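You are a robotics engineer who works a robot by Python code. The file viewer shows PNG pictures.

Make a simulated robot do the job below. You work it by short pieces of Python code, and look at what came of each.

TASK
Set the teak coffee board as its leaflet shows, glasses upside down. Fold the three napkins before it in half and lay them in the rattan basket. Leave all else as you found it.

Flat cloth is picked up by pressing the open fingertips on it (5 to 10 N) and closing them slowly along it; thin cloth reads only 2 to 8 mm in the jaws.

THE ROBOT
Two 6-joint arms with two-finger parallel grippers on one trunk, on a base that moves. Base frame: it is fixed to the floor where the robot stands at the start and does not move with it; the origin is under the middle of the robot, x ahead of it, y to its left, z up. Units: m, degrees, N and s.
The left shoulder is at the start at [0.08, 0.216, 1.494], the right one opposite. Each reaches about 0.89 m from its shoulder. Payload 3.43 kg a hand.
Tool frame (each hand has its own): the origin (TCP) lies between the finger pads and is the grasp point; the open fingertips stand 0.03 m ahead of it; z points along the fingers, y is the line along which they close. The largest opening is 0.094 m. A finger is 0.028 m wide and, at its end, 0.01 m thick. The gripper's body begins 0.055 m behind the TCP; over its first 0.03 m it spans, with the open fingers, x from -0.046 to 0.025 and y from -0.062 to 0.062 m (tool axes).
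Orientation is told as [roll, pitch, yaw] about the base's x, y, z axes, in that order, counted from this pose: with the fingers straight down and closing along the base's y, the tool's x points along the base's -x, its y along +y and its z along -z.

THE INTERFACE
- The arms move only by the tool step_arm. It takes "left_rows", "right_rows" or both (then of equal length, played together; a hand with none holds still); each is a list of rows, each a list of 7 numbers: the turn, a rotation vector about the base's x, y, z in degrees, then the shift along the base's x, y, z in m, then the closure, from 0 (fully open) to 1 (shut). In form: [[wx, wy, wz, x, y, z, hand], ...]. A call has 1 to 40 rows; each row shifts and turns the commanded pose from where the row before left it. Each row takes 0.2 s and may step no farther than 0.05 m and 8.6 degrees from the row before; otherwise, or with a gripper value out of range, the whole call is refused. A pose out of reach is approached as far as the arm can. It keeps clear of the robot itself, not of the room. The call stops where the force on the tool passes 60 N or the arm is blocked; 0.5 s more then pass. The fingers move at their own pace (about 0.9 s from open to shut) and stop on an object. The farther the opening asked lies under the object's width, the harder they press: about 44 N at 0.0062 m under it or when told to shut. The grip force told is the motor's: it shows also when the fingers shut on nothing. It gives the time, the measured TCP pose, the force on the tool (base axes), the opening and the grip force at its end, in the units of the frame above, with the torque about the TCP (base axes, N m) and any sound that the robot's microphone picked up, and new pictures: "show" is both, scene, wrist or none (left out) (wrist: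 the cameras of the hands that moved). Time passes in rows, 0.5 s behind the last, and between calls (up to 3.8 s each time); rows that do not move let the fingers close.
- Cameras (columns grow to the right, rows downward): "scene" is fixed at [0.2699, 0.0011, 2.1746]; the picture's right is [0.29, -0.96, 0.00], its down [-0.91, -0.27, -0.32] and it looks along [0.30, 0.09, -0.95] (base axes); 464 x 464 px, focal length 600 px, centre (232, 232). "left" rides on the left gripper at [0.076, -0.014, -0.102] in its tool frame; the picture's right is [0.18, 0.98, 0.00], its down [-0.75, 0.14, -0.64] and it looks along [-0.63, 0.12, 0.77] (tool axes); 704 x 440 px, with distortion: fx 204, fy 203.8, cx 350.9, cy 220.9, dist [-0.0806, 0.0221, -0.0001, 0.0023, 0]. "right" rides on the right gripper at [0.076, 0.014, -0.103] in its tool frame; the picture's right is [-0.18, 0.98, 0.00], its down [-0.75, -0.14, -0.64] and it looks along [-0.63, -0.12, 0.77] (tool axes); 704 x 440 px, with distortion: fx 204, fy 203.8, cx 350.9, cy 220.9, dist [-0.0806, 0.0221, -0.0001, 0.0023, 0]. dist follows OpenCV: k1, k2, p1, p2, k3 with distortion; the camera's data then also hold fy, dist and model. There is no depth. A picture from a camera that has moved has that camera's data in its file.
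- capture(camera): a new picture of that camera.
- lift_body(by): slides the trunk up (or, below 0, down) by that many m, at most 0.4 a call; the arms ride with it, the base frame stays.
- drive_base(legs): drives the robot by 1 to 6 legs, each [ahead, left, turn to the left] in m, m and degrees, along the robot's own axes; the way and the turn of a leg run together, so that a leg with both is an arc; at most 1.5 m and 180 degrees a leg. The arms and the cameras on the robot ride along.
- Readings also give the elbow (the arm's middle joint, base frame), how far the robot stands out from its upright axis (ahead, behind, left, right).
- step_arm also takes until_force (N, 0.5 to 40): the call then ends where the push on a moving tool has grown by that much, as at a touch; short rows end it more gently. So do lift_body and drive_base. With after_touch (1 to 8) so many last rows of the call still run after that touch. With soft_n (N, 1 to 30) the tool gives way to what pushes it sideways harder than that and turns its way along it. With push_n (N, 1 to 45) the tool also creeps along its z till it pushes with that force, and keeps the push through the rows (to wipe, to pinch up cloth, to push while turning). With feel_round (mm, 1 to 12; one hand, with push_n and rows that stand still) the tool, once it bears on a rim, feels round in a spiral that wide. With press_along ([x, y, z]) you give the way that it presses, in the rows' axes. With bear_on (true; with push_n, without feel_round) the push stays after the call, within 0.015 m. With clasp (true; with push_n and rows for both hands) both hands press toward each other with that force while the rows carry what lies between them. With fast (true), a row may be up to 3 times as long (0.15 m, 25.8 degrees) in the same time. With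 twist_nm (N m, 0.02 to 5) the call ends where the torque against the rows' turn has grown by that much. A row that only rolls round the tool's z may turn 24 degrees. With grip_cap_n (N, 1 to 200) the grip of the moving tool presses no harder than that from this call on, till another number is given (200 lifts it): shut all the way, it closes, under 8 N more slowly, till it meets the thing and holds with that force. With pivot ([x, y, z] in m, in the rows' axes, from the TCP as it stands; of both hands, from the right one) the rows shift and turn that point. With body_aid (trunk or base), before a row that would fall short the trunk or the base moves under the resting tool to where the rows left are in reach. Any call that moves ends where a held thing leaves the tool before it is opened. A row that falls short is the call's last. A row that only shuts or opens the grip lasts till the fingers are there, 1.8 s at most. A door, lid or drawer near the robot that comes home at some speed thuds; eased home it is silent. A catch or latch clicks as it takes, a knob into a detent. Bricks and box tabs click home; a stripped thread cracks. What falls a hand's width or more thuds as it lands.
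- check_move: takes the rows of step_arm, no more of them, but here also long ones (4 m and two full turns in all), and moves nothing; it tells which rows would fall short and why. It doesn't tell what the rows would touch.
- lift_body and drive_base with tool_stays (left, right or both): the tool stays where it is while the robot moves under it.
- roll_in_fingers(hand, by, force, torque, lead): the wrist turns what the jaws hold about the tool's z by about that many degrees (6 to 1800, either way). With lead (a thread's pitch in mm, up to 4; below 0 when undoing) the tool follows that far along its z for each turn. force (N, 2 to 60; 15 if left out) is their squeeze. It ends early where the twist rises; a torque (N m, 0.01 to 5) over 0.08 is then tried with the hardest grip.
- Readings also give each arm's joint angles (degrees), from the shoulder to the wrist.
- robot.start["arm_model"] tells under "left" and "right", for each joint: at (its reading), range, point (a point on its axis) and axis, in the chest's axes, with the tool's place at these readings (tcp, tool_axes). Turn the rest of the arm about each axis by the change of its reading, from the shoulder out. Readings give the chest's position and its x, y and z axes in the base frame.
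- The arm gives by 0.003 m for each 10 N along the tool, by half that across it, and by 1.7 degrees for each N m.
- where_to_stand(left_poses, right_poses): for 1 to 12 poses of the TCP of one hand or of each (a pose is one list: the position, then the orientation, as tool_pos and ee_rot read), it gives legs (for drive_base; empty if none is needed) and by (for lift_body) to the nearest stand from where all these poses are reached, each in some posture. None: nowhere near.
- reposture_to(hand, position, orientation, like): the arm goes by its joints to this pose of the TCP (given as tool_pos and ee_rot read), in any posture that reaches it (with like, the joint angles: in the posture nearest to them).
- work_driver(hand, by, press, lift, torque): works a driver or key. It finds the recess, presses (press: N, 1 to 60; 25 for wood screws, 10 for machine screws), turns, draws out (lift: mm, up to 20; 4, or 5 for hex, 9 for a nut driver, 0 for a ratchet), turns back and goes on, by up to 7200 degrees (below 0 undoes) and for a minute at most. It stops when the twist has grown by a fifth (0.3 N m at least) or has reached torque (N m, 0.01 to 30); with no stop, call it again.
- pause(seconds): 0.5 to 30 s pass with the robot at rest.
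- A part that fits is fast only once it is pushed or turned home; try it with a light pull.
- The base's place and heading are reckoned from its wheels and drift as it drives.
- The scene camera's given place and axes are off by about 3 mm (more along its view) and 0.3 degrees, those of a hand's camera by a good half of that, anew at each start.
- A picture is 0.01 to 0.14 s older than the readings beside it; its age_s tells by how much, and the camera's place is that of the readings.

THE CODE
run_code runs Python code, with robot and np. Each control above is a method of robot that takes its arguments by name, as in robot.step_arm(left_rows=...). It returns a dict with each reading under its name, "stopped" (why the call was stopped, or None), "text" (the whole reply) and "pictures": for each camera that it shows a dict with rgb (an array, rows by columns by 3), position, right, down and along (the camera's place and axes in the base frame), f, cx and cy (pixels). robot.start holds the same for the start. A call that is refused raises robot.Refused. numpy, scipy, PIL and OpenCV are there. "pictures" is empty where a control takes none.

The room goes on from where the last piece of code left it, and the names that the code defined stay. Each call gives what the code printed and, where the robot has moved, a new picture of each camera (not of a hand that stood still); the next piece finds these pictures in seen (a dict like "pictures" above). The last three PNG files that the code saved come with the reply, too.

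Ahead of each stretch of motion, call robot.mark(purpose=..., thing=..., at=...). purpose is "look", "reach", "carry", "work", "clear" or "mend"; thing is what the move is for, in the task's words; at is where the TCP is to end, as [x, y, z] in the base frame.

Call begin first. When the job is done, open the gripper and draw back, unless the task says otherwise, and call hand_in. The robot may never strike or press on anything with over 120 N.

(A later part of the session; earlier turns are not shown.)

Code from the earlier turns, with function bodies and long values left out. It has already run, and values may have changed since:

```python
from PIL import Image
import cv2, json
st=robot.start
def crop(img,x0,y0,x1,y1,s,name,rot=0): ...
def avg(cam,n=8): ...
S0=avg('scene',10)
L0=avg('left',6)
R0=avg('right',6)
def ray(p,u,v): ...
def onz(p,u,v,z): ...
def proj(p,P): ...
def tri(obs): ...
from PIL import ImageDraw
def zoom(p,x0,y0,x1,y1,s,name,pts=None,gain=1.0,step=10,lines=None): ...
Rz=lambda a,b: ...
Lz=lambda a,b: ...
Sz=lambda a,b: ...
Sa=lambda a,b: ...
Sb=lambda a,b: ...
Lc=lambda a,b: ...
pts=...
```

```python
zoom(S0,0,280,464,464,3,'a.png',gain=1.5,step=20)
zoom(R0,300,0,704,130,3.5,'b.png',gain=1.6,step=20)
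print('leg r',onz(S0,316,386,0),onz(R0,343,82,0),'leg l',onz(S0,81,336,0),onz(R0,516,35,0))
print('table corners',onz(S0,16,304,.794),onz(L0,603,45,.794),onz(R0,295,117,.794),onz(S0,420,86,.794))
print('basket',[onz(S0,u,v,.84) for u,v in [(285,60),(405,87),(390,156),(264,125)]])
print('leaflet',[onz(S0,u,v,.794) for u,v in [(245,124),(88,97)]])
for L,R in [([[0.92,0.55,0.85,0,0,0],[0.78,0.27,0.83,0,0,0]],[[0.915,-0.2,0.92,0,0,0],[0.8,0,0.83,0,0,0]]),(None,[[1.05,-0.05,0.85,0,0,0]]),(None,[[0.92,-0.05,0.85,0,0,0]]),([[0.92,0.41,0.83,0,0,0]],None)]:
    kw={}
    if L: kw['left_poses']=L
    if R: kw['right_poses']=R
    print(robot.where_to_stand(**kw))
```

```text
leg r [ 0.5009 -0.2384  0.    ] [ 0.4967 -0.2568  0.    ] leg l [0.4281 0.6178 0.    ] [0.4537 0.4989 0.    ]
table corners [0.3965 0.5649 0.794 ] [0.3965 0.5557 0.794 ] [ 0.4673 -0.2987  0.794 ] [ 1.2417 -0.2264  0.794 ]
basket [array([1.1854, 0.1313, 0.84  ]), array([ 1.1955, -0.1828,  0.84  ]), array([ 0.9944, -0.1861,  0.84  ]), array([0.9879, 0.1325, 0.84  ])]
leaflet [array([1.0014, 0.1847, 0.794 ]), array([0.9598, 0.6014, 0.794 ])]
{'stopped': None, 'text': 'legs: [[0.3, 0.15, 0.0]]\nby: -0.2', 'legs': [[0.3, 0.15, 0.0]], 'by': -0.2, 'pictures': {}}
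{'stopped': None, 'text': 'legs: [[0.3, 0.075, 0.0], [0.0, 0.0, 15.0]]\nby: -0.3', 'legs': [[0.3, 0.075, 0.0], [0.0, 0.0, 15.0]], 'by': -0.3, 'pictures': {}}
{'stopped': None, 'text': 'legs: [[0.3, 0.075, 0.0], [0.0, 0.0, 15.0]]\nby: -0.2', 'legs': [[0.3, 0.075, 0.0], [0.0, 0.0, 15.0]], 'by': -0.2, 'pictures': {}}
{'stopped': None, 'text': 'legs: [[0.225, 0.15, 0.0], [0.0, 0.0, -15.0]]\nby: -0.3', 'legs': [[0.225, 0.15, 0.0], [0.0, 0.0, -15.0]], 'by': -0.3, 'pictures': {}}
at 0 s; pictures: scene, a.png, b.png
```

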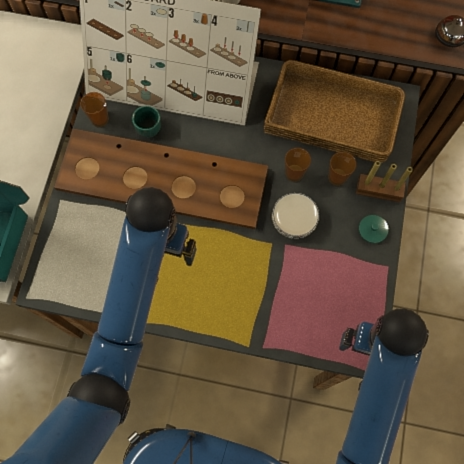

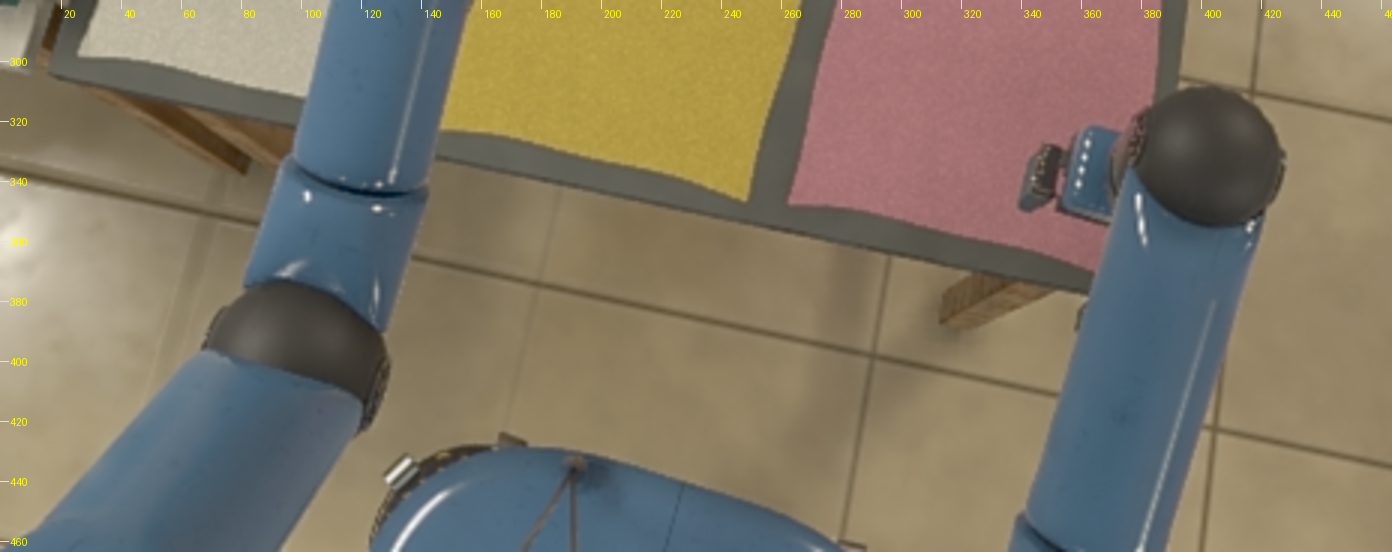

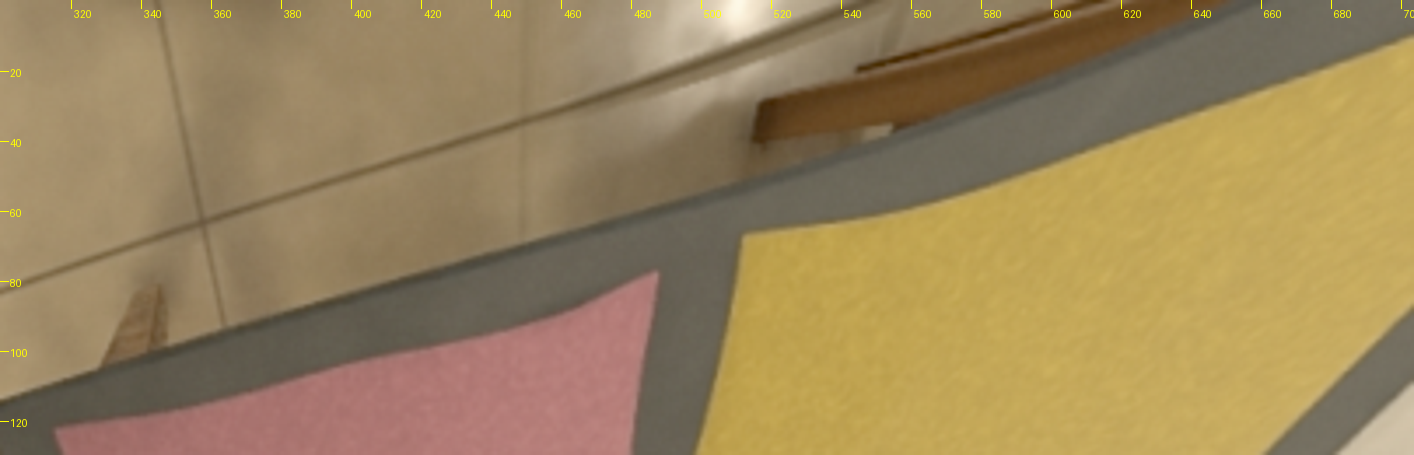

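```python
from scipy.spatial.transform import Rotation as Rot, Slerp
from scipy.optimize import least_squares
AM=st['arm_model']
R_0=np.diag([-1.,1,-1])
def RM(rpy): return Rot.from_euler('xyz',rpy,degrees=True).as_matrix()@R_0
def RPY(R): return Rot.from_matrix(R@R_0).as_euler('xyz',degrees=True)
def rv(v): return Rot.from_rotvec(np.array(v,float),degrees=True).as_matrix()
def fk(h,q):
    m=AM[h];R=np.eye(3);t=np.zeros(3);P=[]
    for i in range(7):
        a=np.array(m['axis'][i]);p=np.array(m['point'][i]);P.append(R@p+t)
        if np.linalg.norm(a)<.5: continue
        Ri=rv(a/np.linalg.norm(a)*(q[i]-m['at'][i]));t=R@(p-Ri@p)+t;R=R@Ri
    return R@np.array(m['tcp'])+t,R@np.array(m['tool_axes']).T,P
IDX=[0,1,3,4,5,6]
def ik(h,p,R,chest,q0=None):
    # chest=(x,y,z,heading)
    C=rv([0,0,chest[3]]);pl=C.T@(np.array(p)-chest[:3]);Rl=C.T@R
    rg=np.array(AM[h]['range'])[IDX]
    q0=np.array(AM[h]['at'] if q0 is None else q0,float)
    def f(x):
        q=np.zeros(7);q[IDX]=x;a,b,_=fk(h,q);return np.r_[(a-pl)*1000,Rot.from_matrix(b@Rl.T).as_rotvec(degrees=True)*5]
    s=least_squares(f,np.clip(q0[IDX],rg[:,0]+.1,rg[:,1]-.1),bounds=(rg[:,0],rg[:,1]),xtol=1e-5,ftol=1e-6)
    q=np.zeros(7);q[IDX]=s.x;e=np.linalg.norm(s.fun)
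    el=C@fk(h,q)[2][3]+chest[:3]
    return q,e,el
T=[('left',[0.92,0.55,0.87],[0,0,0]),('left',[0.92,0.55,0.97],[0,0,0]),('left',[0.92,0.41,0.84],[0,0,0]),('left',[0.762,0.52,0.89],[0,0,0]),('left',[0.762,0.52,0.97],[0,0,0]),('left',[0.79,0.148,0.86],[0,0,0]),
('right',[0.92,-0.08,0.87],[0,0,0]),('right',[0.915,-0.2,0.93],[0,0,90]),('right',[0.915,-0.2,1.0],[0,0,90]),('right',[0.843,0.46,0.94],[0,0,90]),('right',[0.852,0.338,0.94],[0,0,90]),('right',[0.78,0.27,0.89],[0,0,0]),('right',[0.807,-0.195,0.84],[0,0,0]),
('right',[0.75,0.1,1.05],[90,0,0]),('left',[0.75,0.18,1.05],[-90,0,0])]
for zs in (1.27,1.32,1.37):
    print('chest z',zs)
    for h,p,o in T:
        q,e,el=ik(h,p,RM(o),np.array([0.30,0.135,zs,4.7]));print(h,p,o,np.round(q[IDX]),round(e,1),el.round(2))
```

```text
chest z 1.27
left [0.92, 0.55, 0.87] [0, 0, 0] [  14.   43.   62.   -0. -105.  -19.] 0.0 [0.62 0.45 1.03]
left [0.92, 0.55, 0.97] [0, 0, 0] [  14.   49.   67.   -0. -115.  -19.] 15.6 [0.64 0.45 1.06]
left [0.92, 0.41, 0.84] [0, 0, 0] [   1.   36.   68.   -0. -105.   -5.] 0.0 [0.6  0.38 1.  ]
left [0.762, 0.52, 0.89] [0, 0, 0] [  18.   15.  106.   -0. -115.  -22.] 45.1 [0.48 0.41 0.93]
left [0.762, 0.52, 0.97] [0, 0, 0] [  18.   17.  112.   -0. -115.  -22.] 98.6 [0.49 0.41 0.93]
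left [0.79, 0.148, 0.86] [0, 0, 0] [ -31.   23.   93.    0. -115.   26.] 10.3 [0.52 0.28 0.95]
right [0.92, -0.08, 0.87] [0, 0, 0] [   5.   31.   83.   -0. -114.   -1.] 0.0 [ 0.62 -0.08  0.98]
right [0.915, -0.2, 0.93] [0, 0, 90] [  18.   36.   82.   -0. -115. -104.] 30.6 [ 0.63 -0.13  1.  ]
right [0.915, -0.2, 1.0] [0, 0, 90] [  18.   41.   82.   -0. -115. -104.] 73.8 [ 0.65 -0.14  1.02]
right [0.843, 0.46, 0.94] [0, 0, 90] [-45.  74.  12.   0. -84. -40.] 18.4 [0.63 0.2  1.2 ]
right [0.852, 0.338, 0.94] [0, 0, 90] [ -37.   50.   60.    0. -111.  -48.] 0.0 [0.62 0.13 1.07]
right [0.78, 0.27, 0.89] [0, 0, 0] [ -37.   30.   86.    0. -115.   42.] 14.4 [0.56 0.07 0.98]
right [0.807, -0.195, 0.84] [0, 0, 0] [  21.   14.  102.   -0. -115.  -17.] 11.7 [ 0.52 -0.11  0.93]
right [0.75, 0.1, 1.05] [90, 0, 0] [ 10.   5. 118.  93. -94.  32.] 0.0 [ 0.46 -0.08  0.91]
left [0.75, 0.18, 1.05] [-90, 0, 0] [ -0.  10. 111.  92. -94.  31.] 0.0 [0.46 0.36 0.92]
chest z 1.32
left [0.92, 0.55, 0.87] [0, 0, 0] [ 14.  42.  54.  -0. -96. -19.] 0.0 [0.62 0.45 1.08]
left [0.92, 0.55, 0.97] [0, 0, 0] [  14.   45.   67.   -0. -112.  -19.] 0.0 [0.63 0.45 1.09]
left [0.92, 0.41, 0.84] [0, 0, 0] [  1.  36.  61.  -0. -96.  -5.] 0.0 [0.6  0.38 1.05]
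left [0.762, 0.52, 0.89] [0, 0, 0] [  18.   15.  101.   -0. -115.  -22.] 10.4 [0.48 0.41 0.98]
left [0.762, 0.52, 0.97] [0, 0, 0] [  18.   16.  108.   -0. -115.  -22.] 65.4 [0.49 0.41 0.98]
left [0.79, 0.148, 0.86] [0, 0, 0] [ -31.   21.   88.    0. -109.   26.] 0.0 [0.51 0.28 1.  ]
right [0.92, -0.08, 0.87] [0, 0, 0] [   5.   29.   77.   -0. -106.   -1.] 0.0 [ 0.6  -0.08  1.02]
right [0.915, -0.2, 0.93] [0, 0, 90] [  18.   33.   81.   -0. -115. -104.] 0.0 [ 0.62 -0.13  1.04]
right [0.915, -0.2, 1.0] [0, 0, 90] [  18.   37.   82.   -0. -115. -104.] 43.3 [ 0.64 -0.13  1.05]
right [0.843, 0.46, 0.94] [0, 0, 90] [-45.  70.  12.   0. -79. -40.] 27.2 [0.62 0.2  1.23]
right [0.852, 0.338, 0.94] [0, 0, 90] [ -37.   48.   55.    0. -103.  -48.] 0.0 [0.62 0.13 1.11]
right [0.78, 0.27, 0.89] [0, 0, 0] [ -37.   28.   82.    0. -111.   42.] 0.0 [0.55 0.06 1.02]
right [0.807, -0.195, 0.84] [0, 0, 0] [  21.   13.   97.   -0. -109.  -17.] 0.0 [ 0.51 -0.11  0.97]
right [0.75, 0.1, 1.05] [90, 0, 0] [ 10.   2. 111.  92. -95.  23.] 0.0 [ 0.44 -0.08  0.96]
left [0.75, 0.18, 1.05] [-90, 0, 0] [ -0.   7. 105.  92. -94.  22.] 0.0 [0.44 0.36 0.97]
chest z 1.37
left [0.92, 0.55, 0.87] [0, 0, 0] [ 14.  44.  43.  -0. -86. -19.] 0.0 [0.62 0.45 1.13]
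left [0.92, 0.55, 0.97] [0, 0, 0] [  14.   43.   62.   -0. -105.  -19.] 0.0 [0.62 0.45 1.13]
left [0.92, 0.41, 0.84] [0, 0, 0] [  1.  37.  50.  -0. -86.  -5.] 0.0 [0.61 0.38 1.1 ]
left [0.762, 0.52, 0.89] [0, 0, 0] [  18.   13.   96.   -0. -109.  -22.] 0.0 [0.47 0.4  1.03]
left [0.762, 0.52, 0.97] [0, 0, 0] [  18.   15.  104.   -0. -115.  -22.] 31.3 [0.48 0.41 1.03]
left [0.79, 0.148, 0.86] [0, 0, 0] [ -31.   20.   81.    0. -101.   26.] 0.0 [0.5  0.29 1.04]
right [0.92, -0.08, 0.87] [0, 0, 0] [  5.  28.  70.  -0. -98.  -1.] 0.0 [ 0.6  -0.08  1.07]
right [0.915, -0.2, 0.93] [0, 0, 90] [  18.   31.   76.   -0. -107. -104.] 0.0 [ 0.61 -0.13  1.08]
right [0.915, -0.2, 1.0] [0, 0, 90] [  18.   34.   82.   -0. -115. -104.] 11.1 [ 0.62 -0.13  1.09]
right [0.843, 0.46, 0.94] [0, 0, 90] [-45.  66.  12.   0. -74. -40.] 38.9 [0.62 0.19 1.26]
right [0.852, 0.338, 0.94] [0, 0, 90] [-37.  48.  47.   0. -95. -48.] 0.0 [0.61 0.12 1.15]
right [0.78, 0.27, 0.89] [0, 0, 0] [ -37.   27.   76.    0. -102.   42.] 0.0 [0.54 0.06 1.06]
right [0.807, -0.195, 0.84] [0, 0, 0] [  21.   12.   89.   -0. -101.  -17.] 0.0 [ 0.5  -0.1   1.02]
right [0.75, 0.1, 1.05] [90, 0, 0] [ 10.   0. 104.  91. -95.  14.] 0.0 [ 0.43 -0.08  1.01]
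left [0.75, 0.18, 1.05] [-90, 0, 0] [ -0.   6.  98.  91. -94.  13.] 0.0 [0.43 0.36 1.01]
at 0 s; pictures: none, as the robot has not moved
```

```python
robot.mark(purpose="reach",thing="saucers",at=[0.79,-0.08,1.02])
r=robot.drive_base(legs=[[0.30,0.135,0]])
print(r['text'])
S1=avg('scene',8);L1=avg('left',6);R1=avg('right',6)
zoom(R1,250,0,560,260,4.2,'a.png',gain=1.3,step=20)
```

```text
time_s: 3.6
left_tool_pos: [0.855, 0.3523, 1.0689]
left_ee_rot: [0.0, -0.1, 0.0]
left_wrist_force: [-0.8, 0.8, 0.6]
left_moment: [0.13, -0.12, 0.04]
left_width: 0.0941
left_gripper_force: 0.1
left_joint angles: [0.3, 22.1, 0.0, 93.1, 0.0, -115.2, -0.3]
left_elbow: [0.553, 0.351, 1.172]
right_tool_pos: [0.7888, -0.0826, 1.0224]
right_ee_rot: [0.0, 0.0, 0.1]
right_wrist_force: [0.0, 0.7, -2.5]
right_moment: [-0.07, -0.04, 0.15]
right_width: 0.0941
right_gripper_force: 0.0
right_joint angles: [0.1, 9.9, 0.0, 102.0, 0.0, -112.0, -0.2]
right_elbow: [0.481, -0.082, 1.1429]
trunk travel left (down, up): [-0.825, 0.015]
robot x, y, heading: [0.3004, 0.1354, -0.2]
stands out: [0.6, 0.39, 0.36, 0.35]
chest position: [0.3011, 0.1334, 1.4935]
chest axes: [[1.0, 0.0005, 0.0007], [-0.0005, 1.0, 0.0005], [-0.0007, -0.0005, 1.0]]
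at 4 s; pictures: scene, right, left, a.png
```

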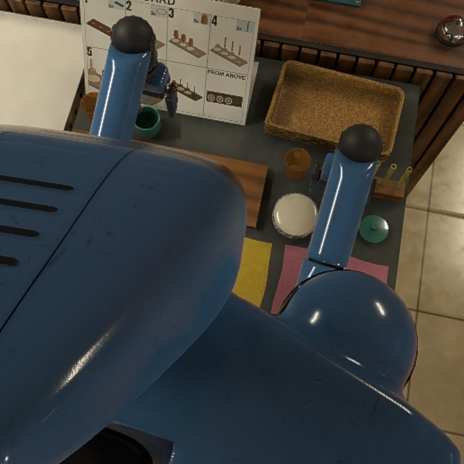

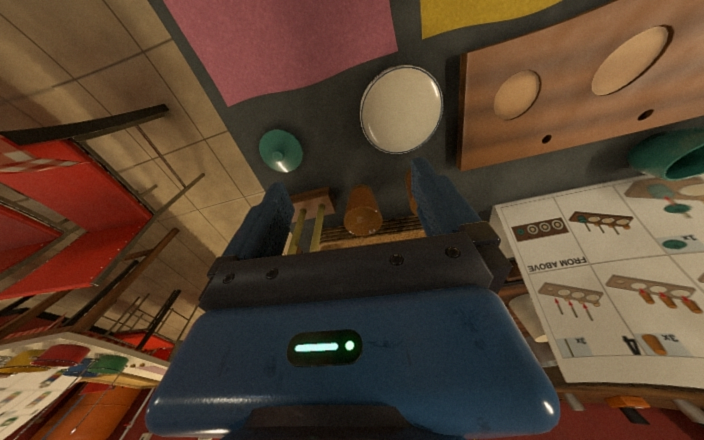

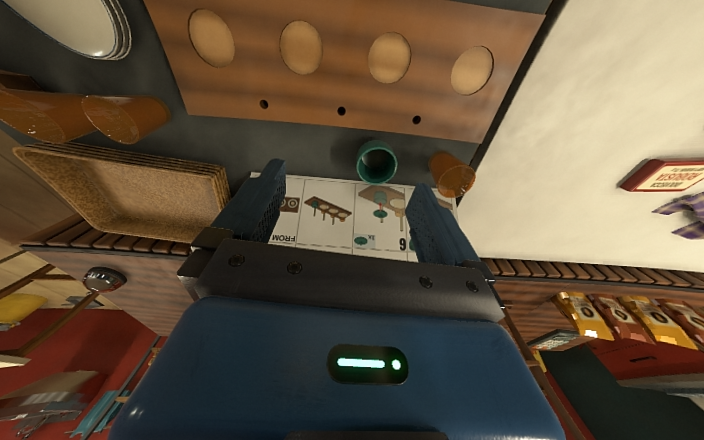

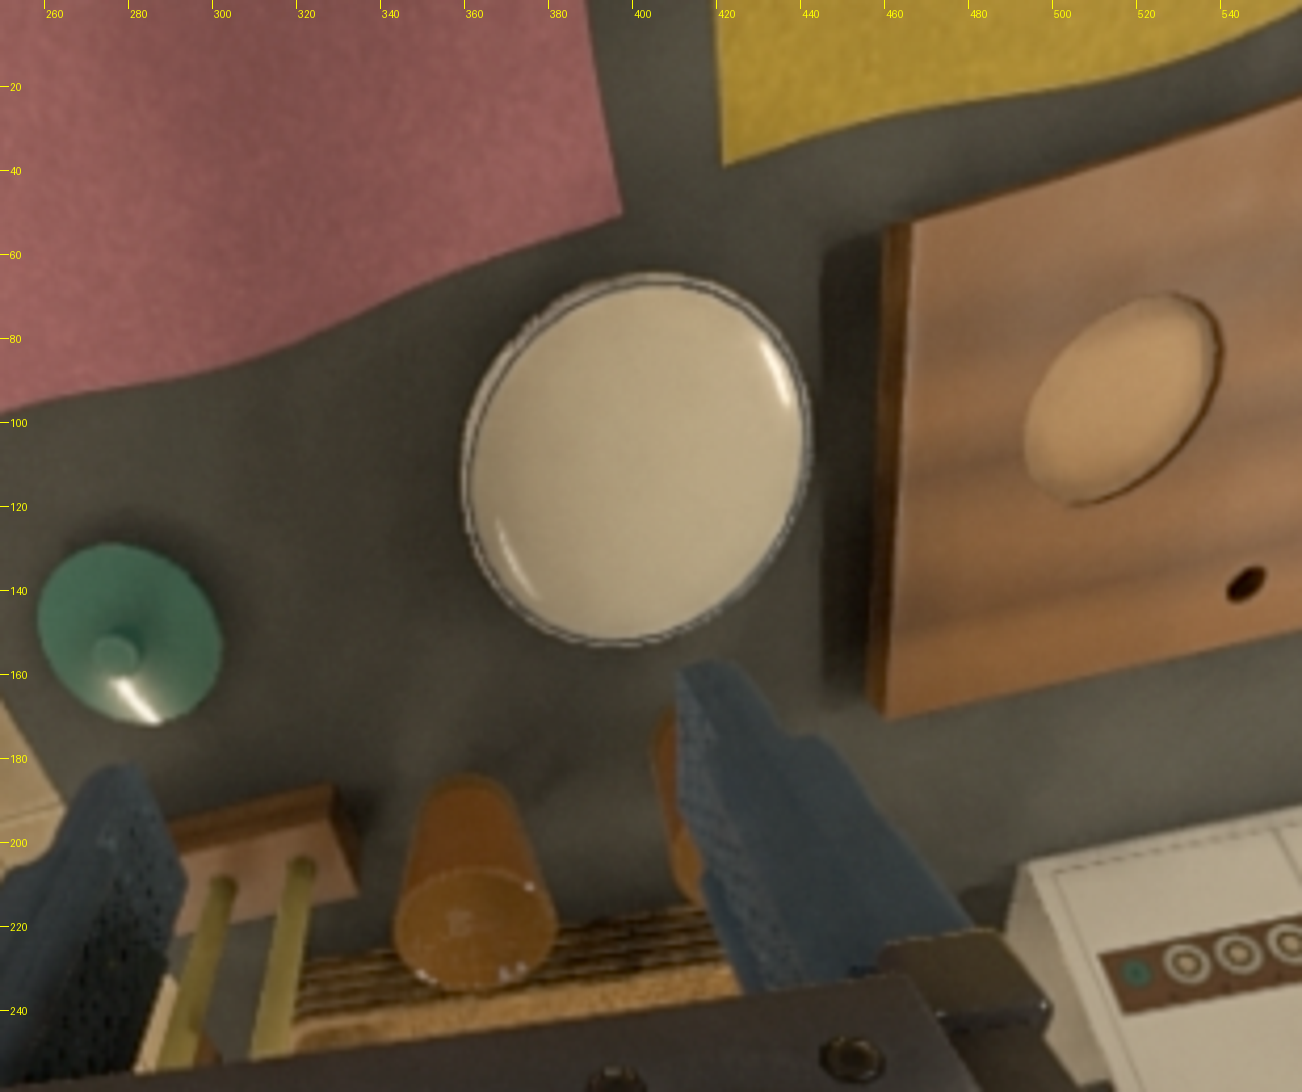

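```python
zoom(L1,0,0,200,170,6.5,'a.png',gain=1.3,step=20)
zoom(L1,170,0,510,215,4.2,'b.png',gain=1.3,step=20)
zoom(R1,480,0,704,400,3,'c.png',gain=1.3,step=20)
```

```text
at 4 s; pictures: a.png, b.png, c.png
```

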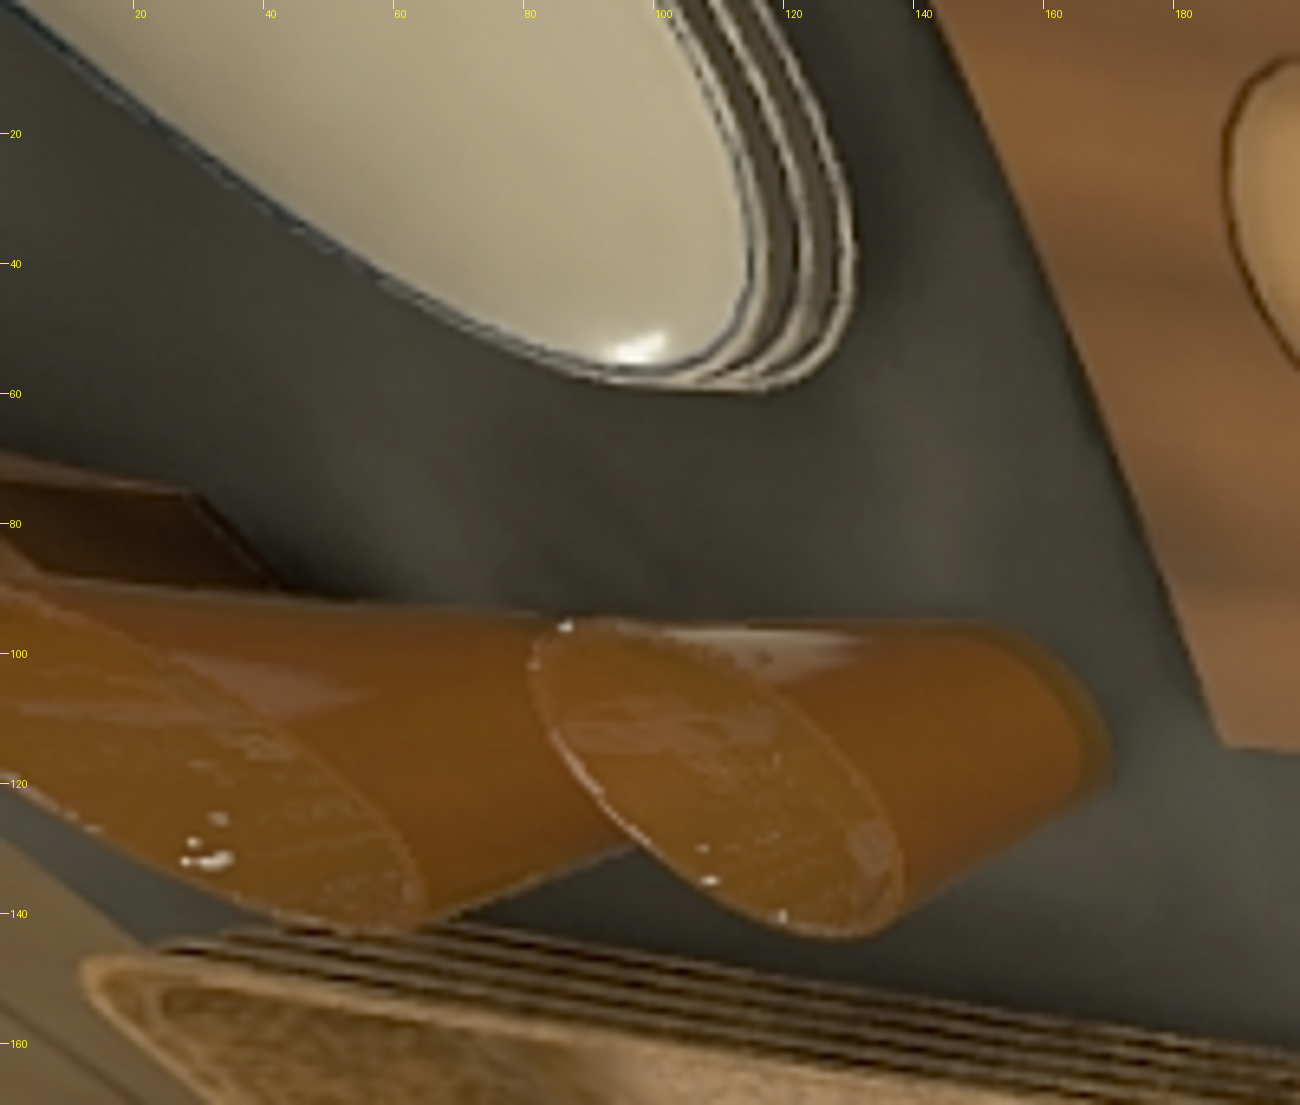

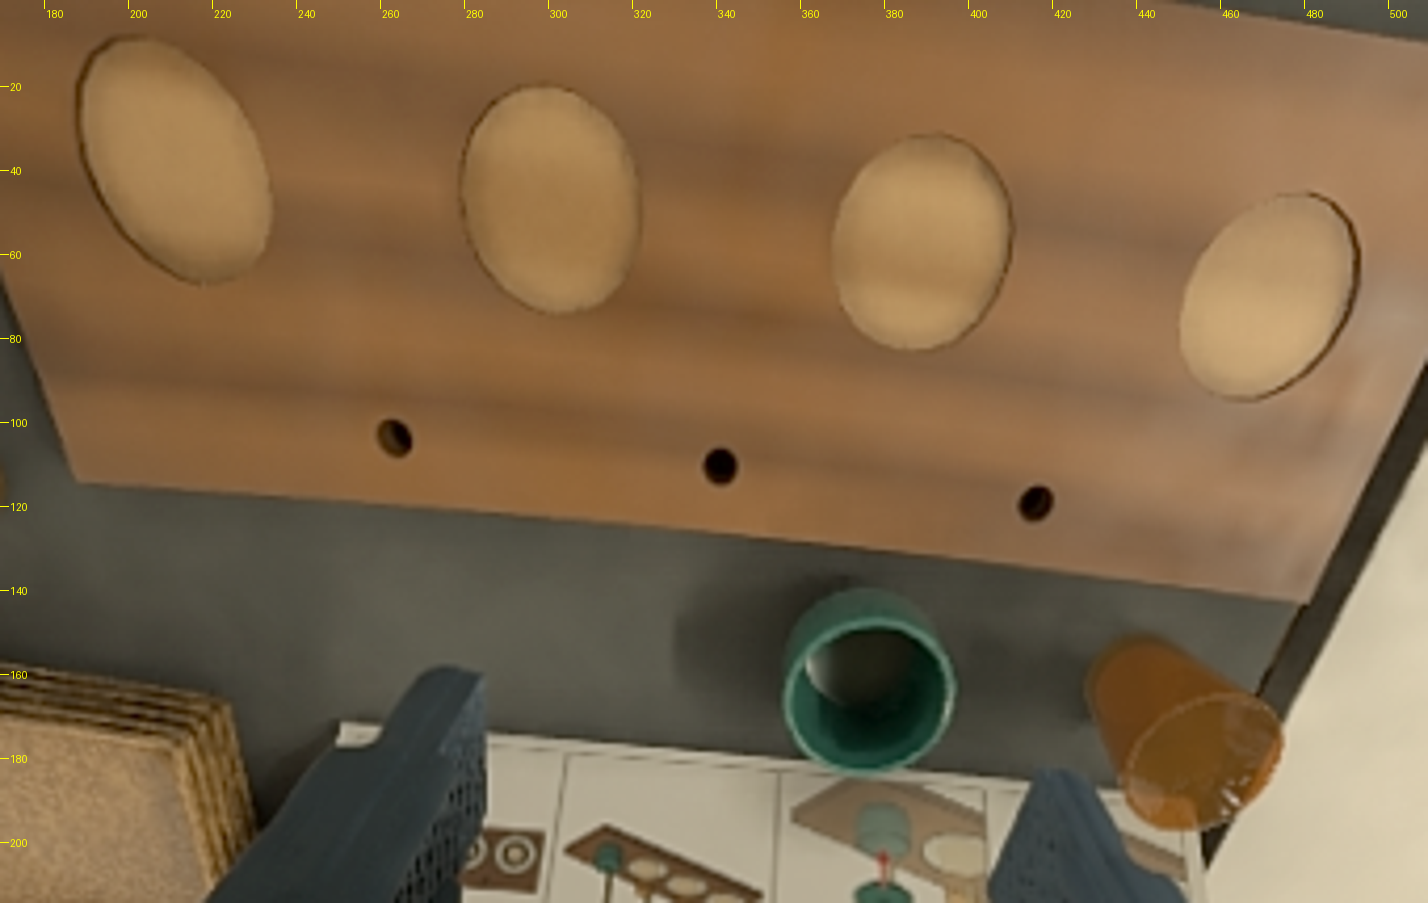

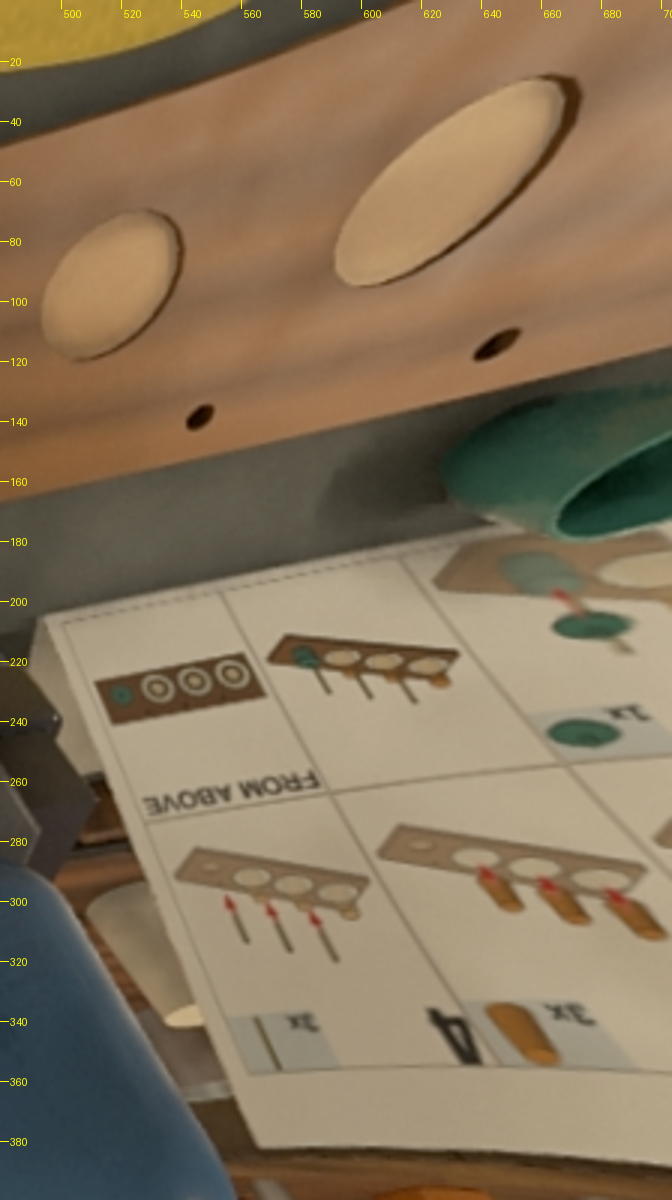

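```python
Ra=lambda a,b:(R1,250+a/4.2-.5,b/4.2-.5)
Rc=lambda a,b:(R1,480+a/3-.5,b/3-.5)
La=lambda a,b:(L1,a/6.5-.5,b/6.5-.5)
Lb=lambda a,b:(L1,170+a/4.2-.5,b/4.2-.5)
S0['cam']='scene';S0['stand']=None
for p,c,s in [(L0,'left',0),(R0,'right',0),(L1,'left',1),(R1,'right',1)]: p['cam']=c;p['stand']=s
PT={k:list(v) for k,v in pts.items() if k not in('r2','r3','r4','lid','bowl')}
PT['pink_fl'].append(Ra(622,213));PT['yel_fr'].append(Ra(723,166))
PT['h3']+= [Ra(1246,584),Lb(395,438)];PT['h2']+=[Rc(497,344),Lb(720,466)];PT['h1']+=[Lb(1036,503)]
PT['knob'].append(Ra(116,656));PT['s1b'].append(Ra(301,868));PT['s2b'].append(Ra(223,886))
PT['brd_fr']=[Ra(886,718),Lb(76,482),Sz(877,156)]
PT['brd_nr']=[Ra(912,222),Sz(836,364),Rz(745,756)]
PT['brd_fl']=[Lb(1308,603),Sb(222,392)]
CI={
'sau':([0.80,-0.02,0.825,0.055],[La(668,0),La(735,110),La(768,230),La(755,330),La(700,376),La(620,384),La(520,355),La(300,240),La(100,90),Ra(650,277),Ra(760,313),Ra(810,420),Ra(790,520),Ra(720,608),Ra(620,647),Ra(520,615),Ra(468,520),Ra(472,430),Ra(540,325),Sa(290,463),Sa(470,630),Sa(400,500),Sa(170,500)]),
'sau2':([0.80,-0.02,0.818,0.055],[La(715,0),La(775,110),La(812,230),La(800,320),La(755,374)]),
'sau3':([0.80,-0.02,0.811,0.055],[La(766,0),La(822,110),La(857,230),La(845,325),La(790,385)]),
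'r4':([0.791,0.148,0.812,0.029],[Lb(135,35),Lb(76,115),Lb(110,220),Lb(205,286),Lb(272,205),Lb(235,100),Ra(1165,291),Ra(1224,350),Ra(1175,455),Ra(1080,507),Ra(1024,440),Ra(1075,340)]),
'r3':([0.78,0.27,0.812,0.029],[Lb(545,84),Lb(459,185),Lb(560,315),Lb(641,205),Lb(615,125),Lb(485,270),Rc(555,74),Rc(581,100),Rc(480,230),Rc(365,287),Rc(335,260),Rc(430,140)]),
'r2':([0.771,0.394,0.812,0.029],[Lb(933,132),Lb(1014,225),Lb(915,351),Lb(831,255),Lb(860,170),Lb(985,310),Sb(730,693),Sb(820,775),Sb(622,790),Sb(715,871)]),
'r1':([0.762,0.52,0.812,0.029],[Lb(1305,191),Lb(1361,260),Lb(1320,355),Lb(1240,402),Lb(1178,325),Lb(1215,235),Sb(345,617),Sb(437,700),Sb(242,712),Sb(330,796)]),
'bowl':([0.92,0.41,0.85,0.034],[Lb(870,618),Lb(956,690),Lb(866,774),Lb(783,700),Lb(808,642),Lb(930,750),Sb(812,207),Sb(921,300),Sb(805,401),Sb(697,305),Rc(555,520),Rc(590,541),Rc(630,453),Rz(1272,900),Rz(1125,930),Rz(1170,947)]),
'gA':([0.92,0.55,0.875,0.03],[Lb(1232,692),Lb(1283,740),Lb(1180,829),Lb(1124,780),Lb(1160,718),Lb(1250,802),Sb(395,96),Sb(281,185),Sb(375,271),Sb(492,180)]),
'gB':([0.91,0.02,0.875,0.03],[La(575,620),La(530,675),La(600,797),La(710,890),La(830,938),La(904,880),La(850,765),La(740,675),Sa(305,100),Sa(410,190),Sa(305,290),Sa(200,195)]),
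'gC':([0.92,-0.08,0.875,0.03],[Ra(475,868),Ra(556,925),Ra(470,990),Ra(395,928),La(0,580),La(240,680),La(380,805),La(427,900),La(370,935),La(200,890),La(0,785),Sa(665,134),Sa(772,230),Sa(668,326),Sa(560,228)]),
'lid':([0.807,-0.195,0.81,0.035],[Ra(115,543),Ra(222,640),Ra(145,724),Ra(38,620),Sa(905,638),Sa(1032,750),Sa(918,864),Sa(791,750),Lc(293,255),Lc(360,207),Lc(565,360),Lc(500,410)]),
}
CORR={}
def corrected(p,C=None):
    C=CORR if C is None else C
    q=dict(p);B=np.array([p['right'],p['down'],p['along']]).T
    U,_,Vt=np.linalg.svd(B);B=U@Vt
    c=C[p['cam']];pos=np.array(p['position'])+B@c[3:6];B=B@rv(c[:3])
    s=p.get('stand')
    if s is not None and ('st',s) in C:
        e=C[('st',s)];Z=rv([0,0,e[2]]);o=np.array([0.8,0.15,0]);pos=Z@(pos-o)+o+[e[0],e[1],0];B=Z@B
    if 'vid' in p and ('v',p['vid']) in C:
        e=C[('v',p['vid'])];pos=pos+e[3:];B=rv(e[:3])@B
    q['position']=pos;q['right'],q['down'],q['along']=B.T;return q
TH=np.linspace(0,2*np.pi,121)
def circ(c,n=TH): return np.stack([c[0]+c[3]*np.cos(n),c[1]+c[3]*np.sin(n),c[2]+0*n],1)
def cres(q,c,u,v):
    P=onz(q,u,v,c[2]);a=np.arctan2(P[1]-c[1],P[0]-c[0])
    for it in range(2):
        X=proj(q,circ(c,np.array([a,a+1e-3])));t=(X[1]-X[0])/1e-3;d=np.array([u,v])-X[0];a+=np.clip(d@t/(t@t),-.3,.3)
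    return (d[0]*t[1]-d[1]*t[0])/np.linalg.norm(t)
FE={}
def bundle(stands=(0,),verbose=True):
    keys=[('scene',6),('left',6),('right',6)]+[(('st',s),3) for s in stands]
    views={id(o[0]):o[0] for v in PT.values() for o in v};views.update({id(o[0]):o[0] for v in CI.values() for o in v[1]})
    for i,p in views.items():
        if p['cam']!='scene': p['vid']=i;keys.append((('v',i),6))
    x0=[CORR.get(k,np.zeros(n)) for k,n in keys]+[FE.get(k,tri(v)[0]) for k,v in PT.items()]+[FE.get(k,np.array(v[0])) for k,v in CI.items()]
    sp=np.cumsum([len(a) for a in x0])[:-1]
    def un(x):
        X=np.split(x,sp);return dict(zip([k for k,n in keys],X)),dict(zip(list(PT)+list(CI),X[len(keys):]))
    def f(x,show=False):
        C,F=un(x);V={i:corrected(p,C) for i,p in views.items()};r=[]
        for k,n in keys:
            if k=='scene': r+=list(C[k]/np.array([.3,.3,.3,.003,.003,.006]))
            elif k in('left','right'): r+=list(C[k]/np.array([.2,.2,.2,.002,.002,.003]))
            elif k[0]=='st': r+=list(C[k]/np.array([.005,.005,.4]))
            else: r+=list(C[k]/np.array([.06,.06,.06,.0005,.0005,.0005]))
        for k,v in PT.items():
            e=[proj(V[id(p)],F[k])[0]-[u,w] for p,u,w in v];r+=list(np.ravel(e)/.5)
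            if show: print(k,F[k],np.round(np.linalg.norm(e,axis=1),1))
        for k,v in CI.items():
            e=np.array([cres(V[id(p)],F[k],u,w) for p,u,w in v[1]]);r+=list(e/.5)
            if show: print(k,F[k],np.round(np.abs(e).max(),1),np.round(e.std(),2))
        for k in('sau2','sau3'):
            if k in F and 'sau' in F: r+=list((F[k]-F['sau'])[[0,1,3]]/[.001,.001,.0001])
        for grp in (['r1','r2','r3','r4','h1','h2','h3','brd_fr','brd_nr','brd_fl'],['gA','gB','gC'],[k for k in PT if k[:3] in('pin','yel','wh_')]):
            z=np.array([F[k][2] for k in grp if k in F]);r+=list((z-z.mean())/.0003)
        return np.array(r)
    s=least_squares(f,np.concatenate(x0),loss='soft_l1',x_scale='jac',max_nfev=12)
    C,F=un(s.x);CORR.update(C);FE.update(F)
    if verbose:
        f(s.x,True)
        for k,n in keys:
            if k[0]!='v': print(k,C[k])
import time;t=time.time();bundle();print(time.time()-t)
```

```text
pink_nl [ 0.4633 -0.0213  0.7932] [0.3 0.7 0.6]
pink_fl [ 0.7173 -0.0071  0.7936] [0.8 1.  0.4]
pink_fr [ 0.7349 -0.257   0.7932] [0.1 0.8 2.9]
yel_nr [0.4567 0.009  0.7932] [0.2 0.4 0.5]
yel_fr [0.711  0.0232 0.7932] [0.5 1.4 1.2 0.3]
yel_fl [0.6942 0.2754 0.793 ] [0.7 0.6]
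wh_fr [0.6874 0.3049 0.7931] [0.3 0.4]
wh_fl [0.672  0.5591 0.7931] [0.4 0.4]
wh_nl [0.4157 0.5466 0.7928] [1.1 1.5]
h3 [0.8626 0.2156 0.8119] [0.3 0.8 0.7 0.2 0.2]
h2 [0.8521 0.3383 0.8119] [0.2 1.  0.4 0.3 0.1]
h1 [0.8419 0.4617 0.8118] [0.3 0.2 0.1]
s1 [ 0.9105 -0.1534  0.944 ] [1.  0.3]
s2 [ 0.9136 -0.189   0.9438] [1.1 0.3]
s3 [ 0.9165 -0.2244  0.9436] [1.2 0.3]
s1b [ 0.9108 -0.1561  0.8347] [0.5 0.8 0.4]
s2b [ 0.9122 -0.1907  0.8367] [0.4 1.  0.3]
s3b [ 0.9155 -0.2252  0.8359] [1.1 0.3]
knob [ 0.8097 -0.1978  0.8296] [0.2 0.6 0.6]
blk_nr [ 0.8976 -0.2443  0.8338] [1.3 0.3]
blk_nl [ 0.8855 -0.1335  0.8376] [0.9 0.4]
brd_fr [0.8969 0.0871 0.8119] [0.2 0.6 0.7]
brd_nr [0.7329 0.073  0.8118] [0.3 0.3 0.3]
brd_fl [0.8606 0.5943 0.8119] [3.3 2.6]
sau [ 0.7906 -0.0149  0.8218  0.055 ] 4.5 1.84
sau2 [ 0.7892 -0.0174  0.811   0.055 ] 0.6 0.48
sau3 [ 0.7918 -0.0181  0.7985  0.055 ] 3.2 1.39
r4 [0.7933 0.1488 0.8119 0.0303] 0.7 0.35
r3 [0.7828 0.2701 0.8119 0.03  ] 2.6 0.81
r2 [0.7717 0.3939 0.8119 0.0303] 0.4 0.22
r1 [0.7619 0.5168 0.8119 0.0306] 0.6 0.35
bowl [0.919  0.4109 0.8488 0.0342] 1.7 0.64
gA [0.9087 0.5423 0.8745 0.0309] 1.1 0.36
gB [0.9051 0.0198 0.8745 0.0307] 0.9 0.41
gC [ 0.925  -0.0859  0.8744  0.0315] 2.1 0.72
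lid [ 0.8116 -0.199   0.8082  0.0355] 0.7 0.42
scene [-0.0543  0.132   0.1193  0.0037  0.0013  0.0001]
left [-0.0837  0.0476  0.0859  0.0011  0.0002  0.0003]
right [-0.0354  0.033   0.0122  0.0005  0.      0.0004]
('st', 0) [-0.0004 -0.0002  0.0026]
33.02940225601196
at 4 s; pictures: none, as the robot has not moved
```

```python
def ov(p,cs,x0,y0,x1,y1,s,name,gain=1.3,n=48,P3=None):
    q=corrected(p);P=[proj(q,circ(c,np.linspace(0,2*np.pi,n))) for c in cs]
    if P3 is not None: P.append(proj(q,P3))
    zoom(p,x0,y0,x1,y1,s,name,pts=np.vstack(P),gain=gain)
cs=[FE[k] for k in('sau','sau2','sau3')]
ov(R1,cs[:1],350,55,455,165,10,'a.png');ov(L1,cs,0,0,140,70,10,'b.png');ov(L0,cs,195,178,250,230,16,'c.png')
```

```text
at 4 s; pictures: a.png, b.png, c.png
```

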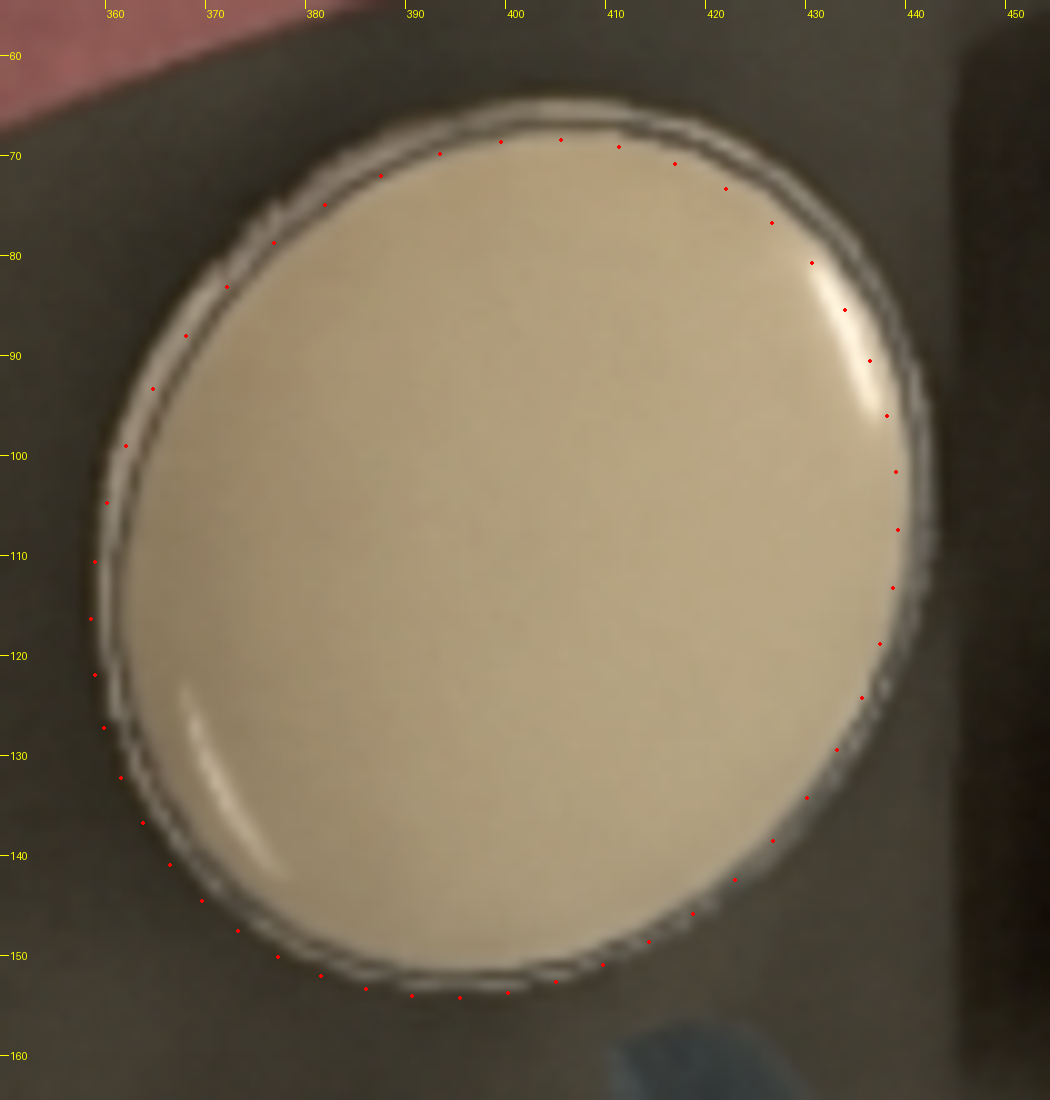

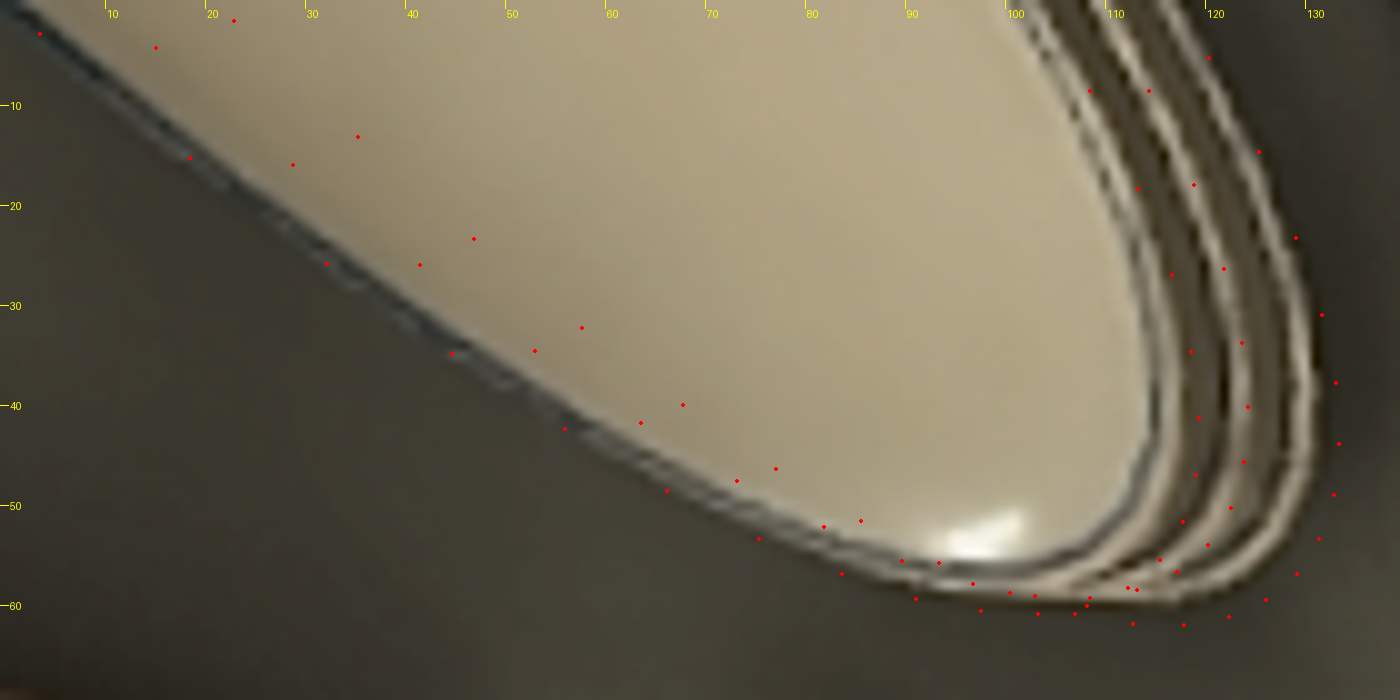

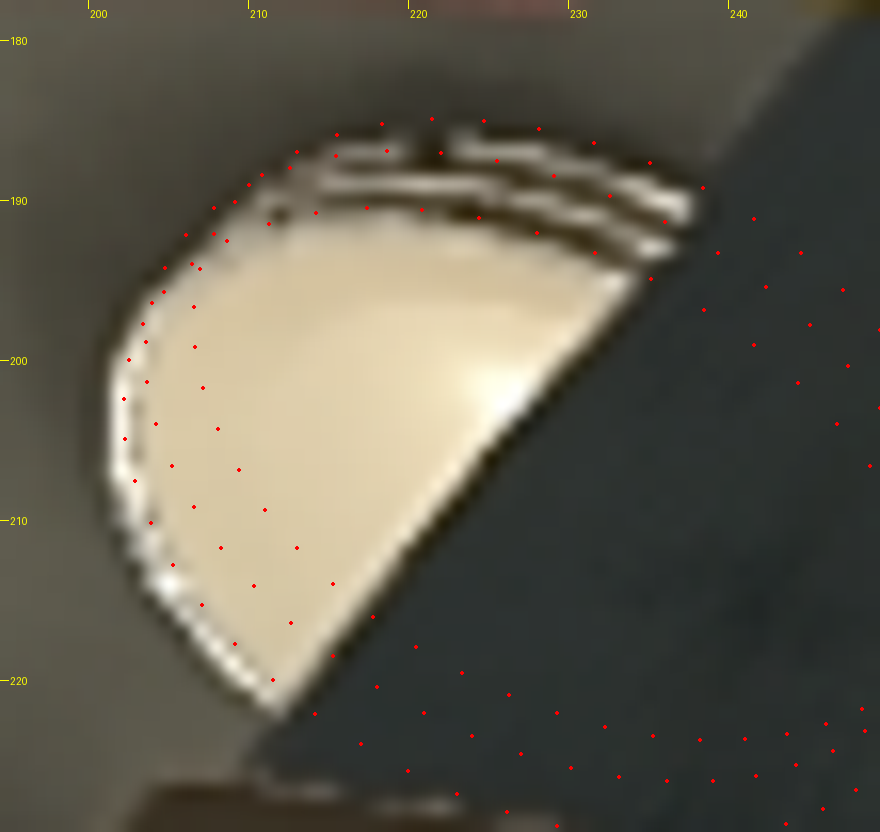

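```python
def Z(p,x0,y0,s): return lambda a,b:(p,x0+a/s-.5,y0+b/s-.5)
def fitc(c0,obs,fix=None):
    V={id(o[0]):corrected(o[0]) for o in obs};c0=np.array(c0,float);fix=fix or {}
    fr=[i for i in range(4) if i not in fix]
    def mk(x):
        c=c0.copy();c[fr]=x
        for i,v in fix.items(): c[i]=v
        return c
    s=least_squares(lambda x:[cres(V[id(p)],mk(x),u,v) for p,u,v in obs],c0[fr],x_scale=1e-3)
    return mk(s.x),np.round(s.fun,1)
a=Z(R1,350,55,10);b=Z(L1,0,0,10);c=Z(L0,195,178,16)
line=[a(565,123),a(700,146),a(850,268),a(915,450),a(880,660),a(700,900),a(460,975),a(250,900),a(122,700),a(140,450),a(280,232),b(1022,5),b(1110,185),b(1157,390),b(1125,510),b(1000,570),b(850,545),b(600,425),b(300,220),b(30,15)]
print(fitc([.79,-.018,.825,.053],line))
outer=[a(460,992),a(240,912),a(935,460),a(890,690),a(710,912),b(1048,5),b(1137,185),b(1181,400),b(1140,530),b(850,563),b(590,440),b(290,232),c(107,420),c(150,580),c(230,680),c(400,212),c(550,238)]
top,e=fitc([.79,-.018,.825,.055],outer);print(top,e)
print(fitc(top,[b(1110,5),b(1200,185),b(1250,380),b(1225,500),b(1170,560),c(400,176),c(550,195),c(660,238)],{0:top[0],1:top[1],3:top[3]}))
print(fitc(top,[b(1172,5),b(1260,170),b(1313,410),b(1285,530),b(1200,595),c(360,143),c(520,146),c(680,192)],{0:top[0],1:top[1],3:top[3]}))
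for k in CI:
    if k[:3]!='sau': print(k,*fitc(FE[k],CI[k][1]))
```

```text
(array([ 0.7873, -0.0128,  0.8252,  0.0536]), array([ 0.4,  0. , -0.1, -0.3,  0.3, -0.3, -0.1,  0.1, -0.3,  0. , -0.3, -0. ,  0.2,  0.2, -0. , -0.2, -0.1,  0.2,  0.5, -0. ]))
[ 0.7871 -0.0124  0.8261  0.056 ] [-0.2  0.   0.2  0.3 -0.1 -0.7 -0.6 -0.   0.4  0.1  0.1  0.7 -0.2 -1.1 -1.2  0.8  0.5]
(array([ 0.7871, -0.0124,  0.8177,  0.056 ]), array([-0.4, -0.5, -0.6,  0.2,  0.8,  0.7,  0.6,  0.7]))
(array([ 0.7871, -0.0124,  0.8081,  0.056 ]), array([ 0.2, -0.3, -0.1, -0.4, -0.4,  0.5,  0.9,  0.6]))
r4 [0.7934 0.1489 0.8117 0.0303] [-0.2  0.5 -0.2 -0.2  0.4 -0.1 -0.5  0.2  0.3 -0.5  0.2  0.3]
r3 [0.7832 0.2706 0.812  0.03  ] [-0.8 -0.1 -0.2  0.1 -0.8  0.  -0.3  0.5  0.4 -0.1 -0.4  2.1]
r2 [0.7718 0.3936 0.8135 0.0302] [ 0.1 -0.3 -0.1 -0.1  0.   0.4  0.1 -0.  -0.2  0.1]
r1 [0.762  0.5155 0.8146 0.0304] [ 0.  -0.4  0.6 -0.4  0.1  0.1  0.2 -0.   0.2 -0.1]
bowl [0.9196 0.411  0.8482 0.034 ] [ 0.2 -0.6  0.  -0.3 -0.6 -0.7  0.2 -0.2 -0.1 -0.5  1.1  0.3 -0.3  1.2 -1.1 -0.3]
gA [0.9078 0.5405 0.8769 0.0307] [ 0.1  0.   0.2  0.1  0.3  0.   0.2 -0.5 -0.  -0.8]
gB [0.905  0.02   0.8745 0.0306] [-0.3 -0.1  0.6  0.4 -0.3 -0.2  0.4  0.9  0.1 -0.2 -0.4 -0.4]
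gC [ 0.9253 -0.0867  0.8734  0.0315] [ 1.   0.8 -0.1  0.1  0.3 -1.7 -0.1  0.2 -0.  -0.3 -0.8  0.3  0.6 -0.2 -0.5]
lid [ 0.8128 -0.2006  0.8058  0.0357] [ 0.3  0.4 -0.3  0.2  0.2  0.1 -0.4 -0.6 -0.1 -0.1 -0.1 -0.1]
at 4 s; pictures: none, as the robot has not moved
```

```python
def toolpose(r,h): return np.array(r[h+'_tool_pos']),RM(r[h+'_ee_rot'])
def fingerpts(w,zs=(0.03,0.02,0.01,0,-0.01,-0.02)):
    P=[]
    for s in(1,-1):
        for x in(-.014,.014):
            for z in zs: P.append([x,s*w/2,z])
            P.append([x,s*(w/2+.01),.03])
    return np.array(P)
p,R=toolpose(st,'left')
F=fingerpts(.094)@R.T+p
q=corrected(L0)
zoom(L0,200,145,310,255,10,'a.png',pts=proj(q,F),gain=2.0)
zoom(L0,390,170,500,280,10,'b.png',pts=proj(q,F),gain=2.0)
zoom(S0,160,215,210,275,16,'c.png',pts=proj(corrected(S0),F),gain=1.6)
```

```text
at 4 s; pictures: a.png, b.png, c.png
```

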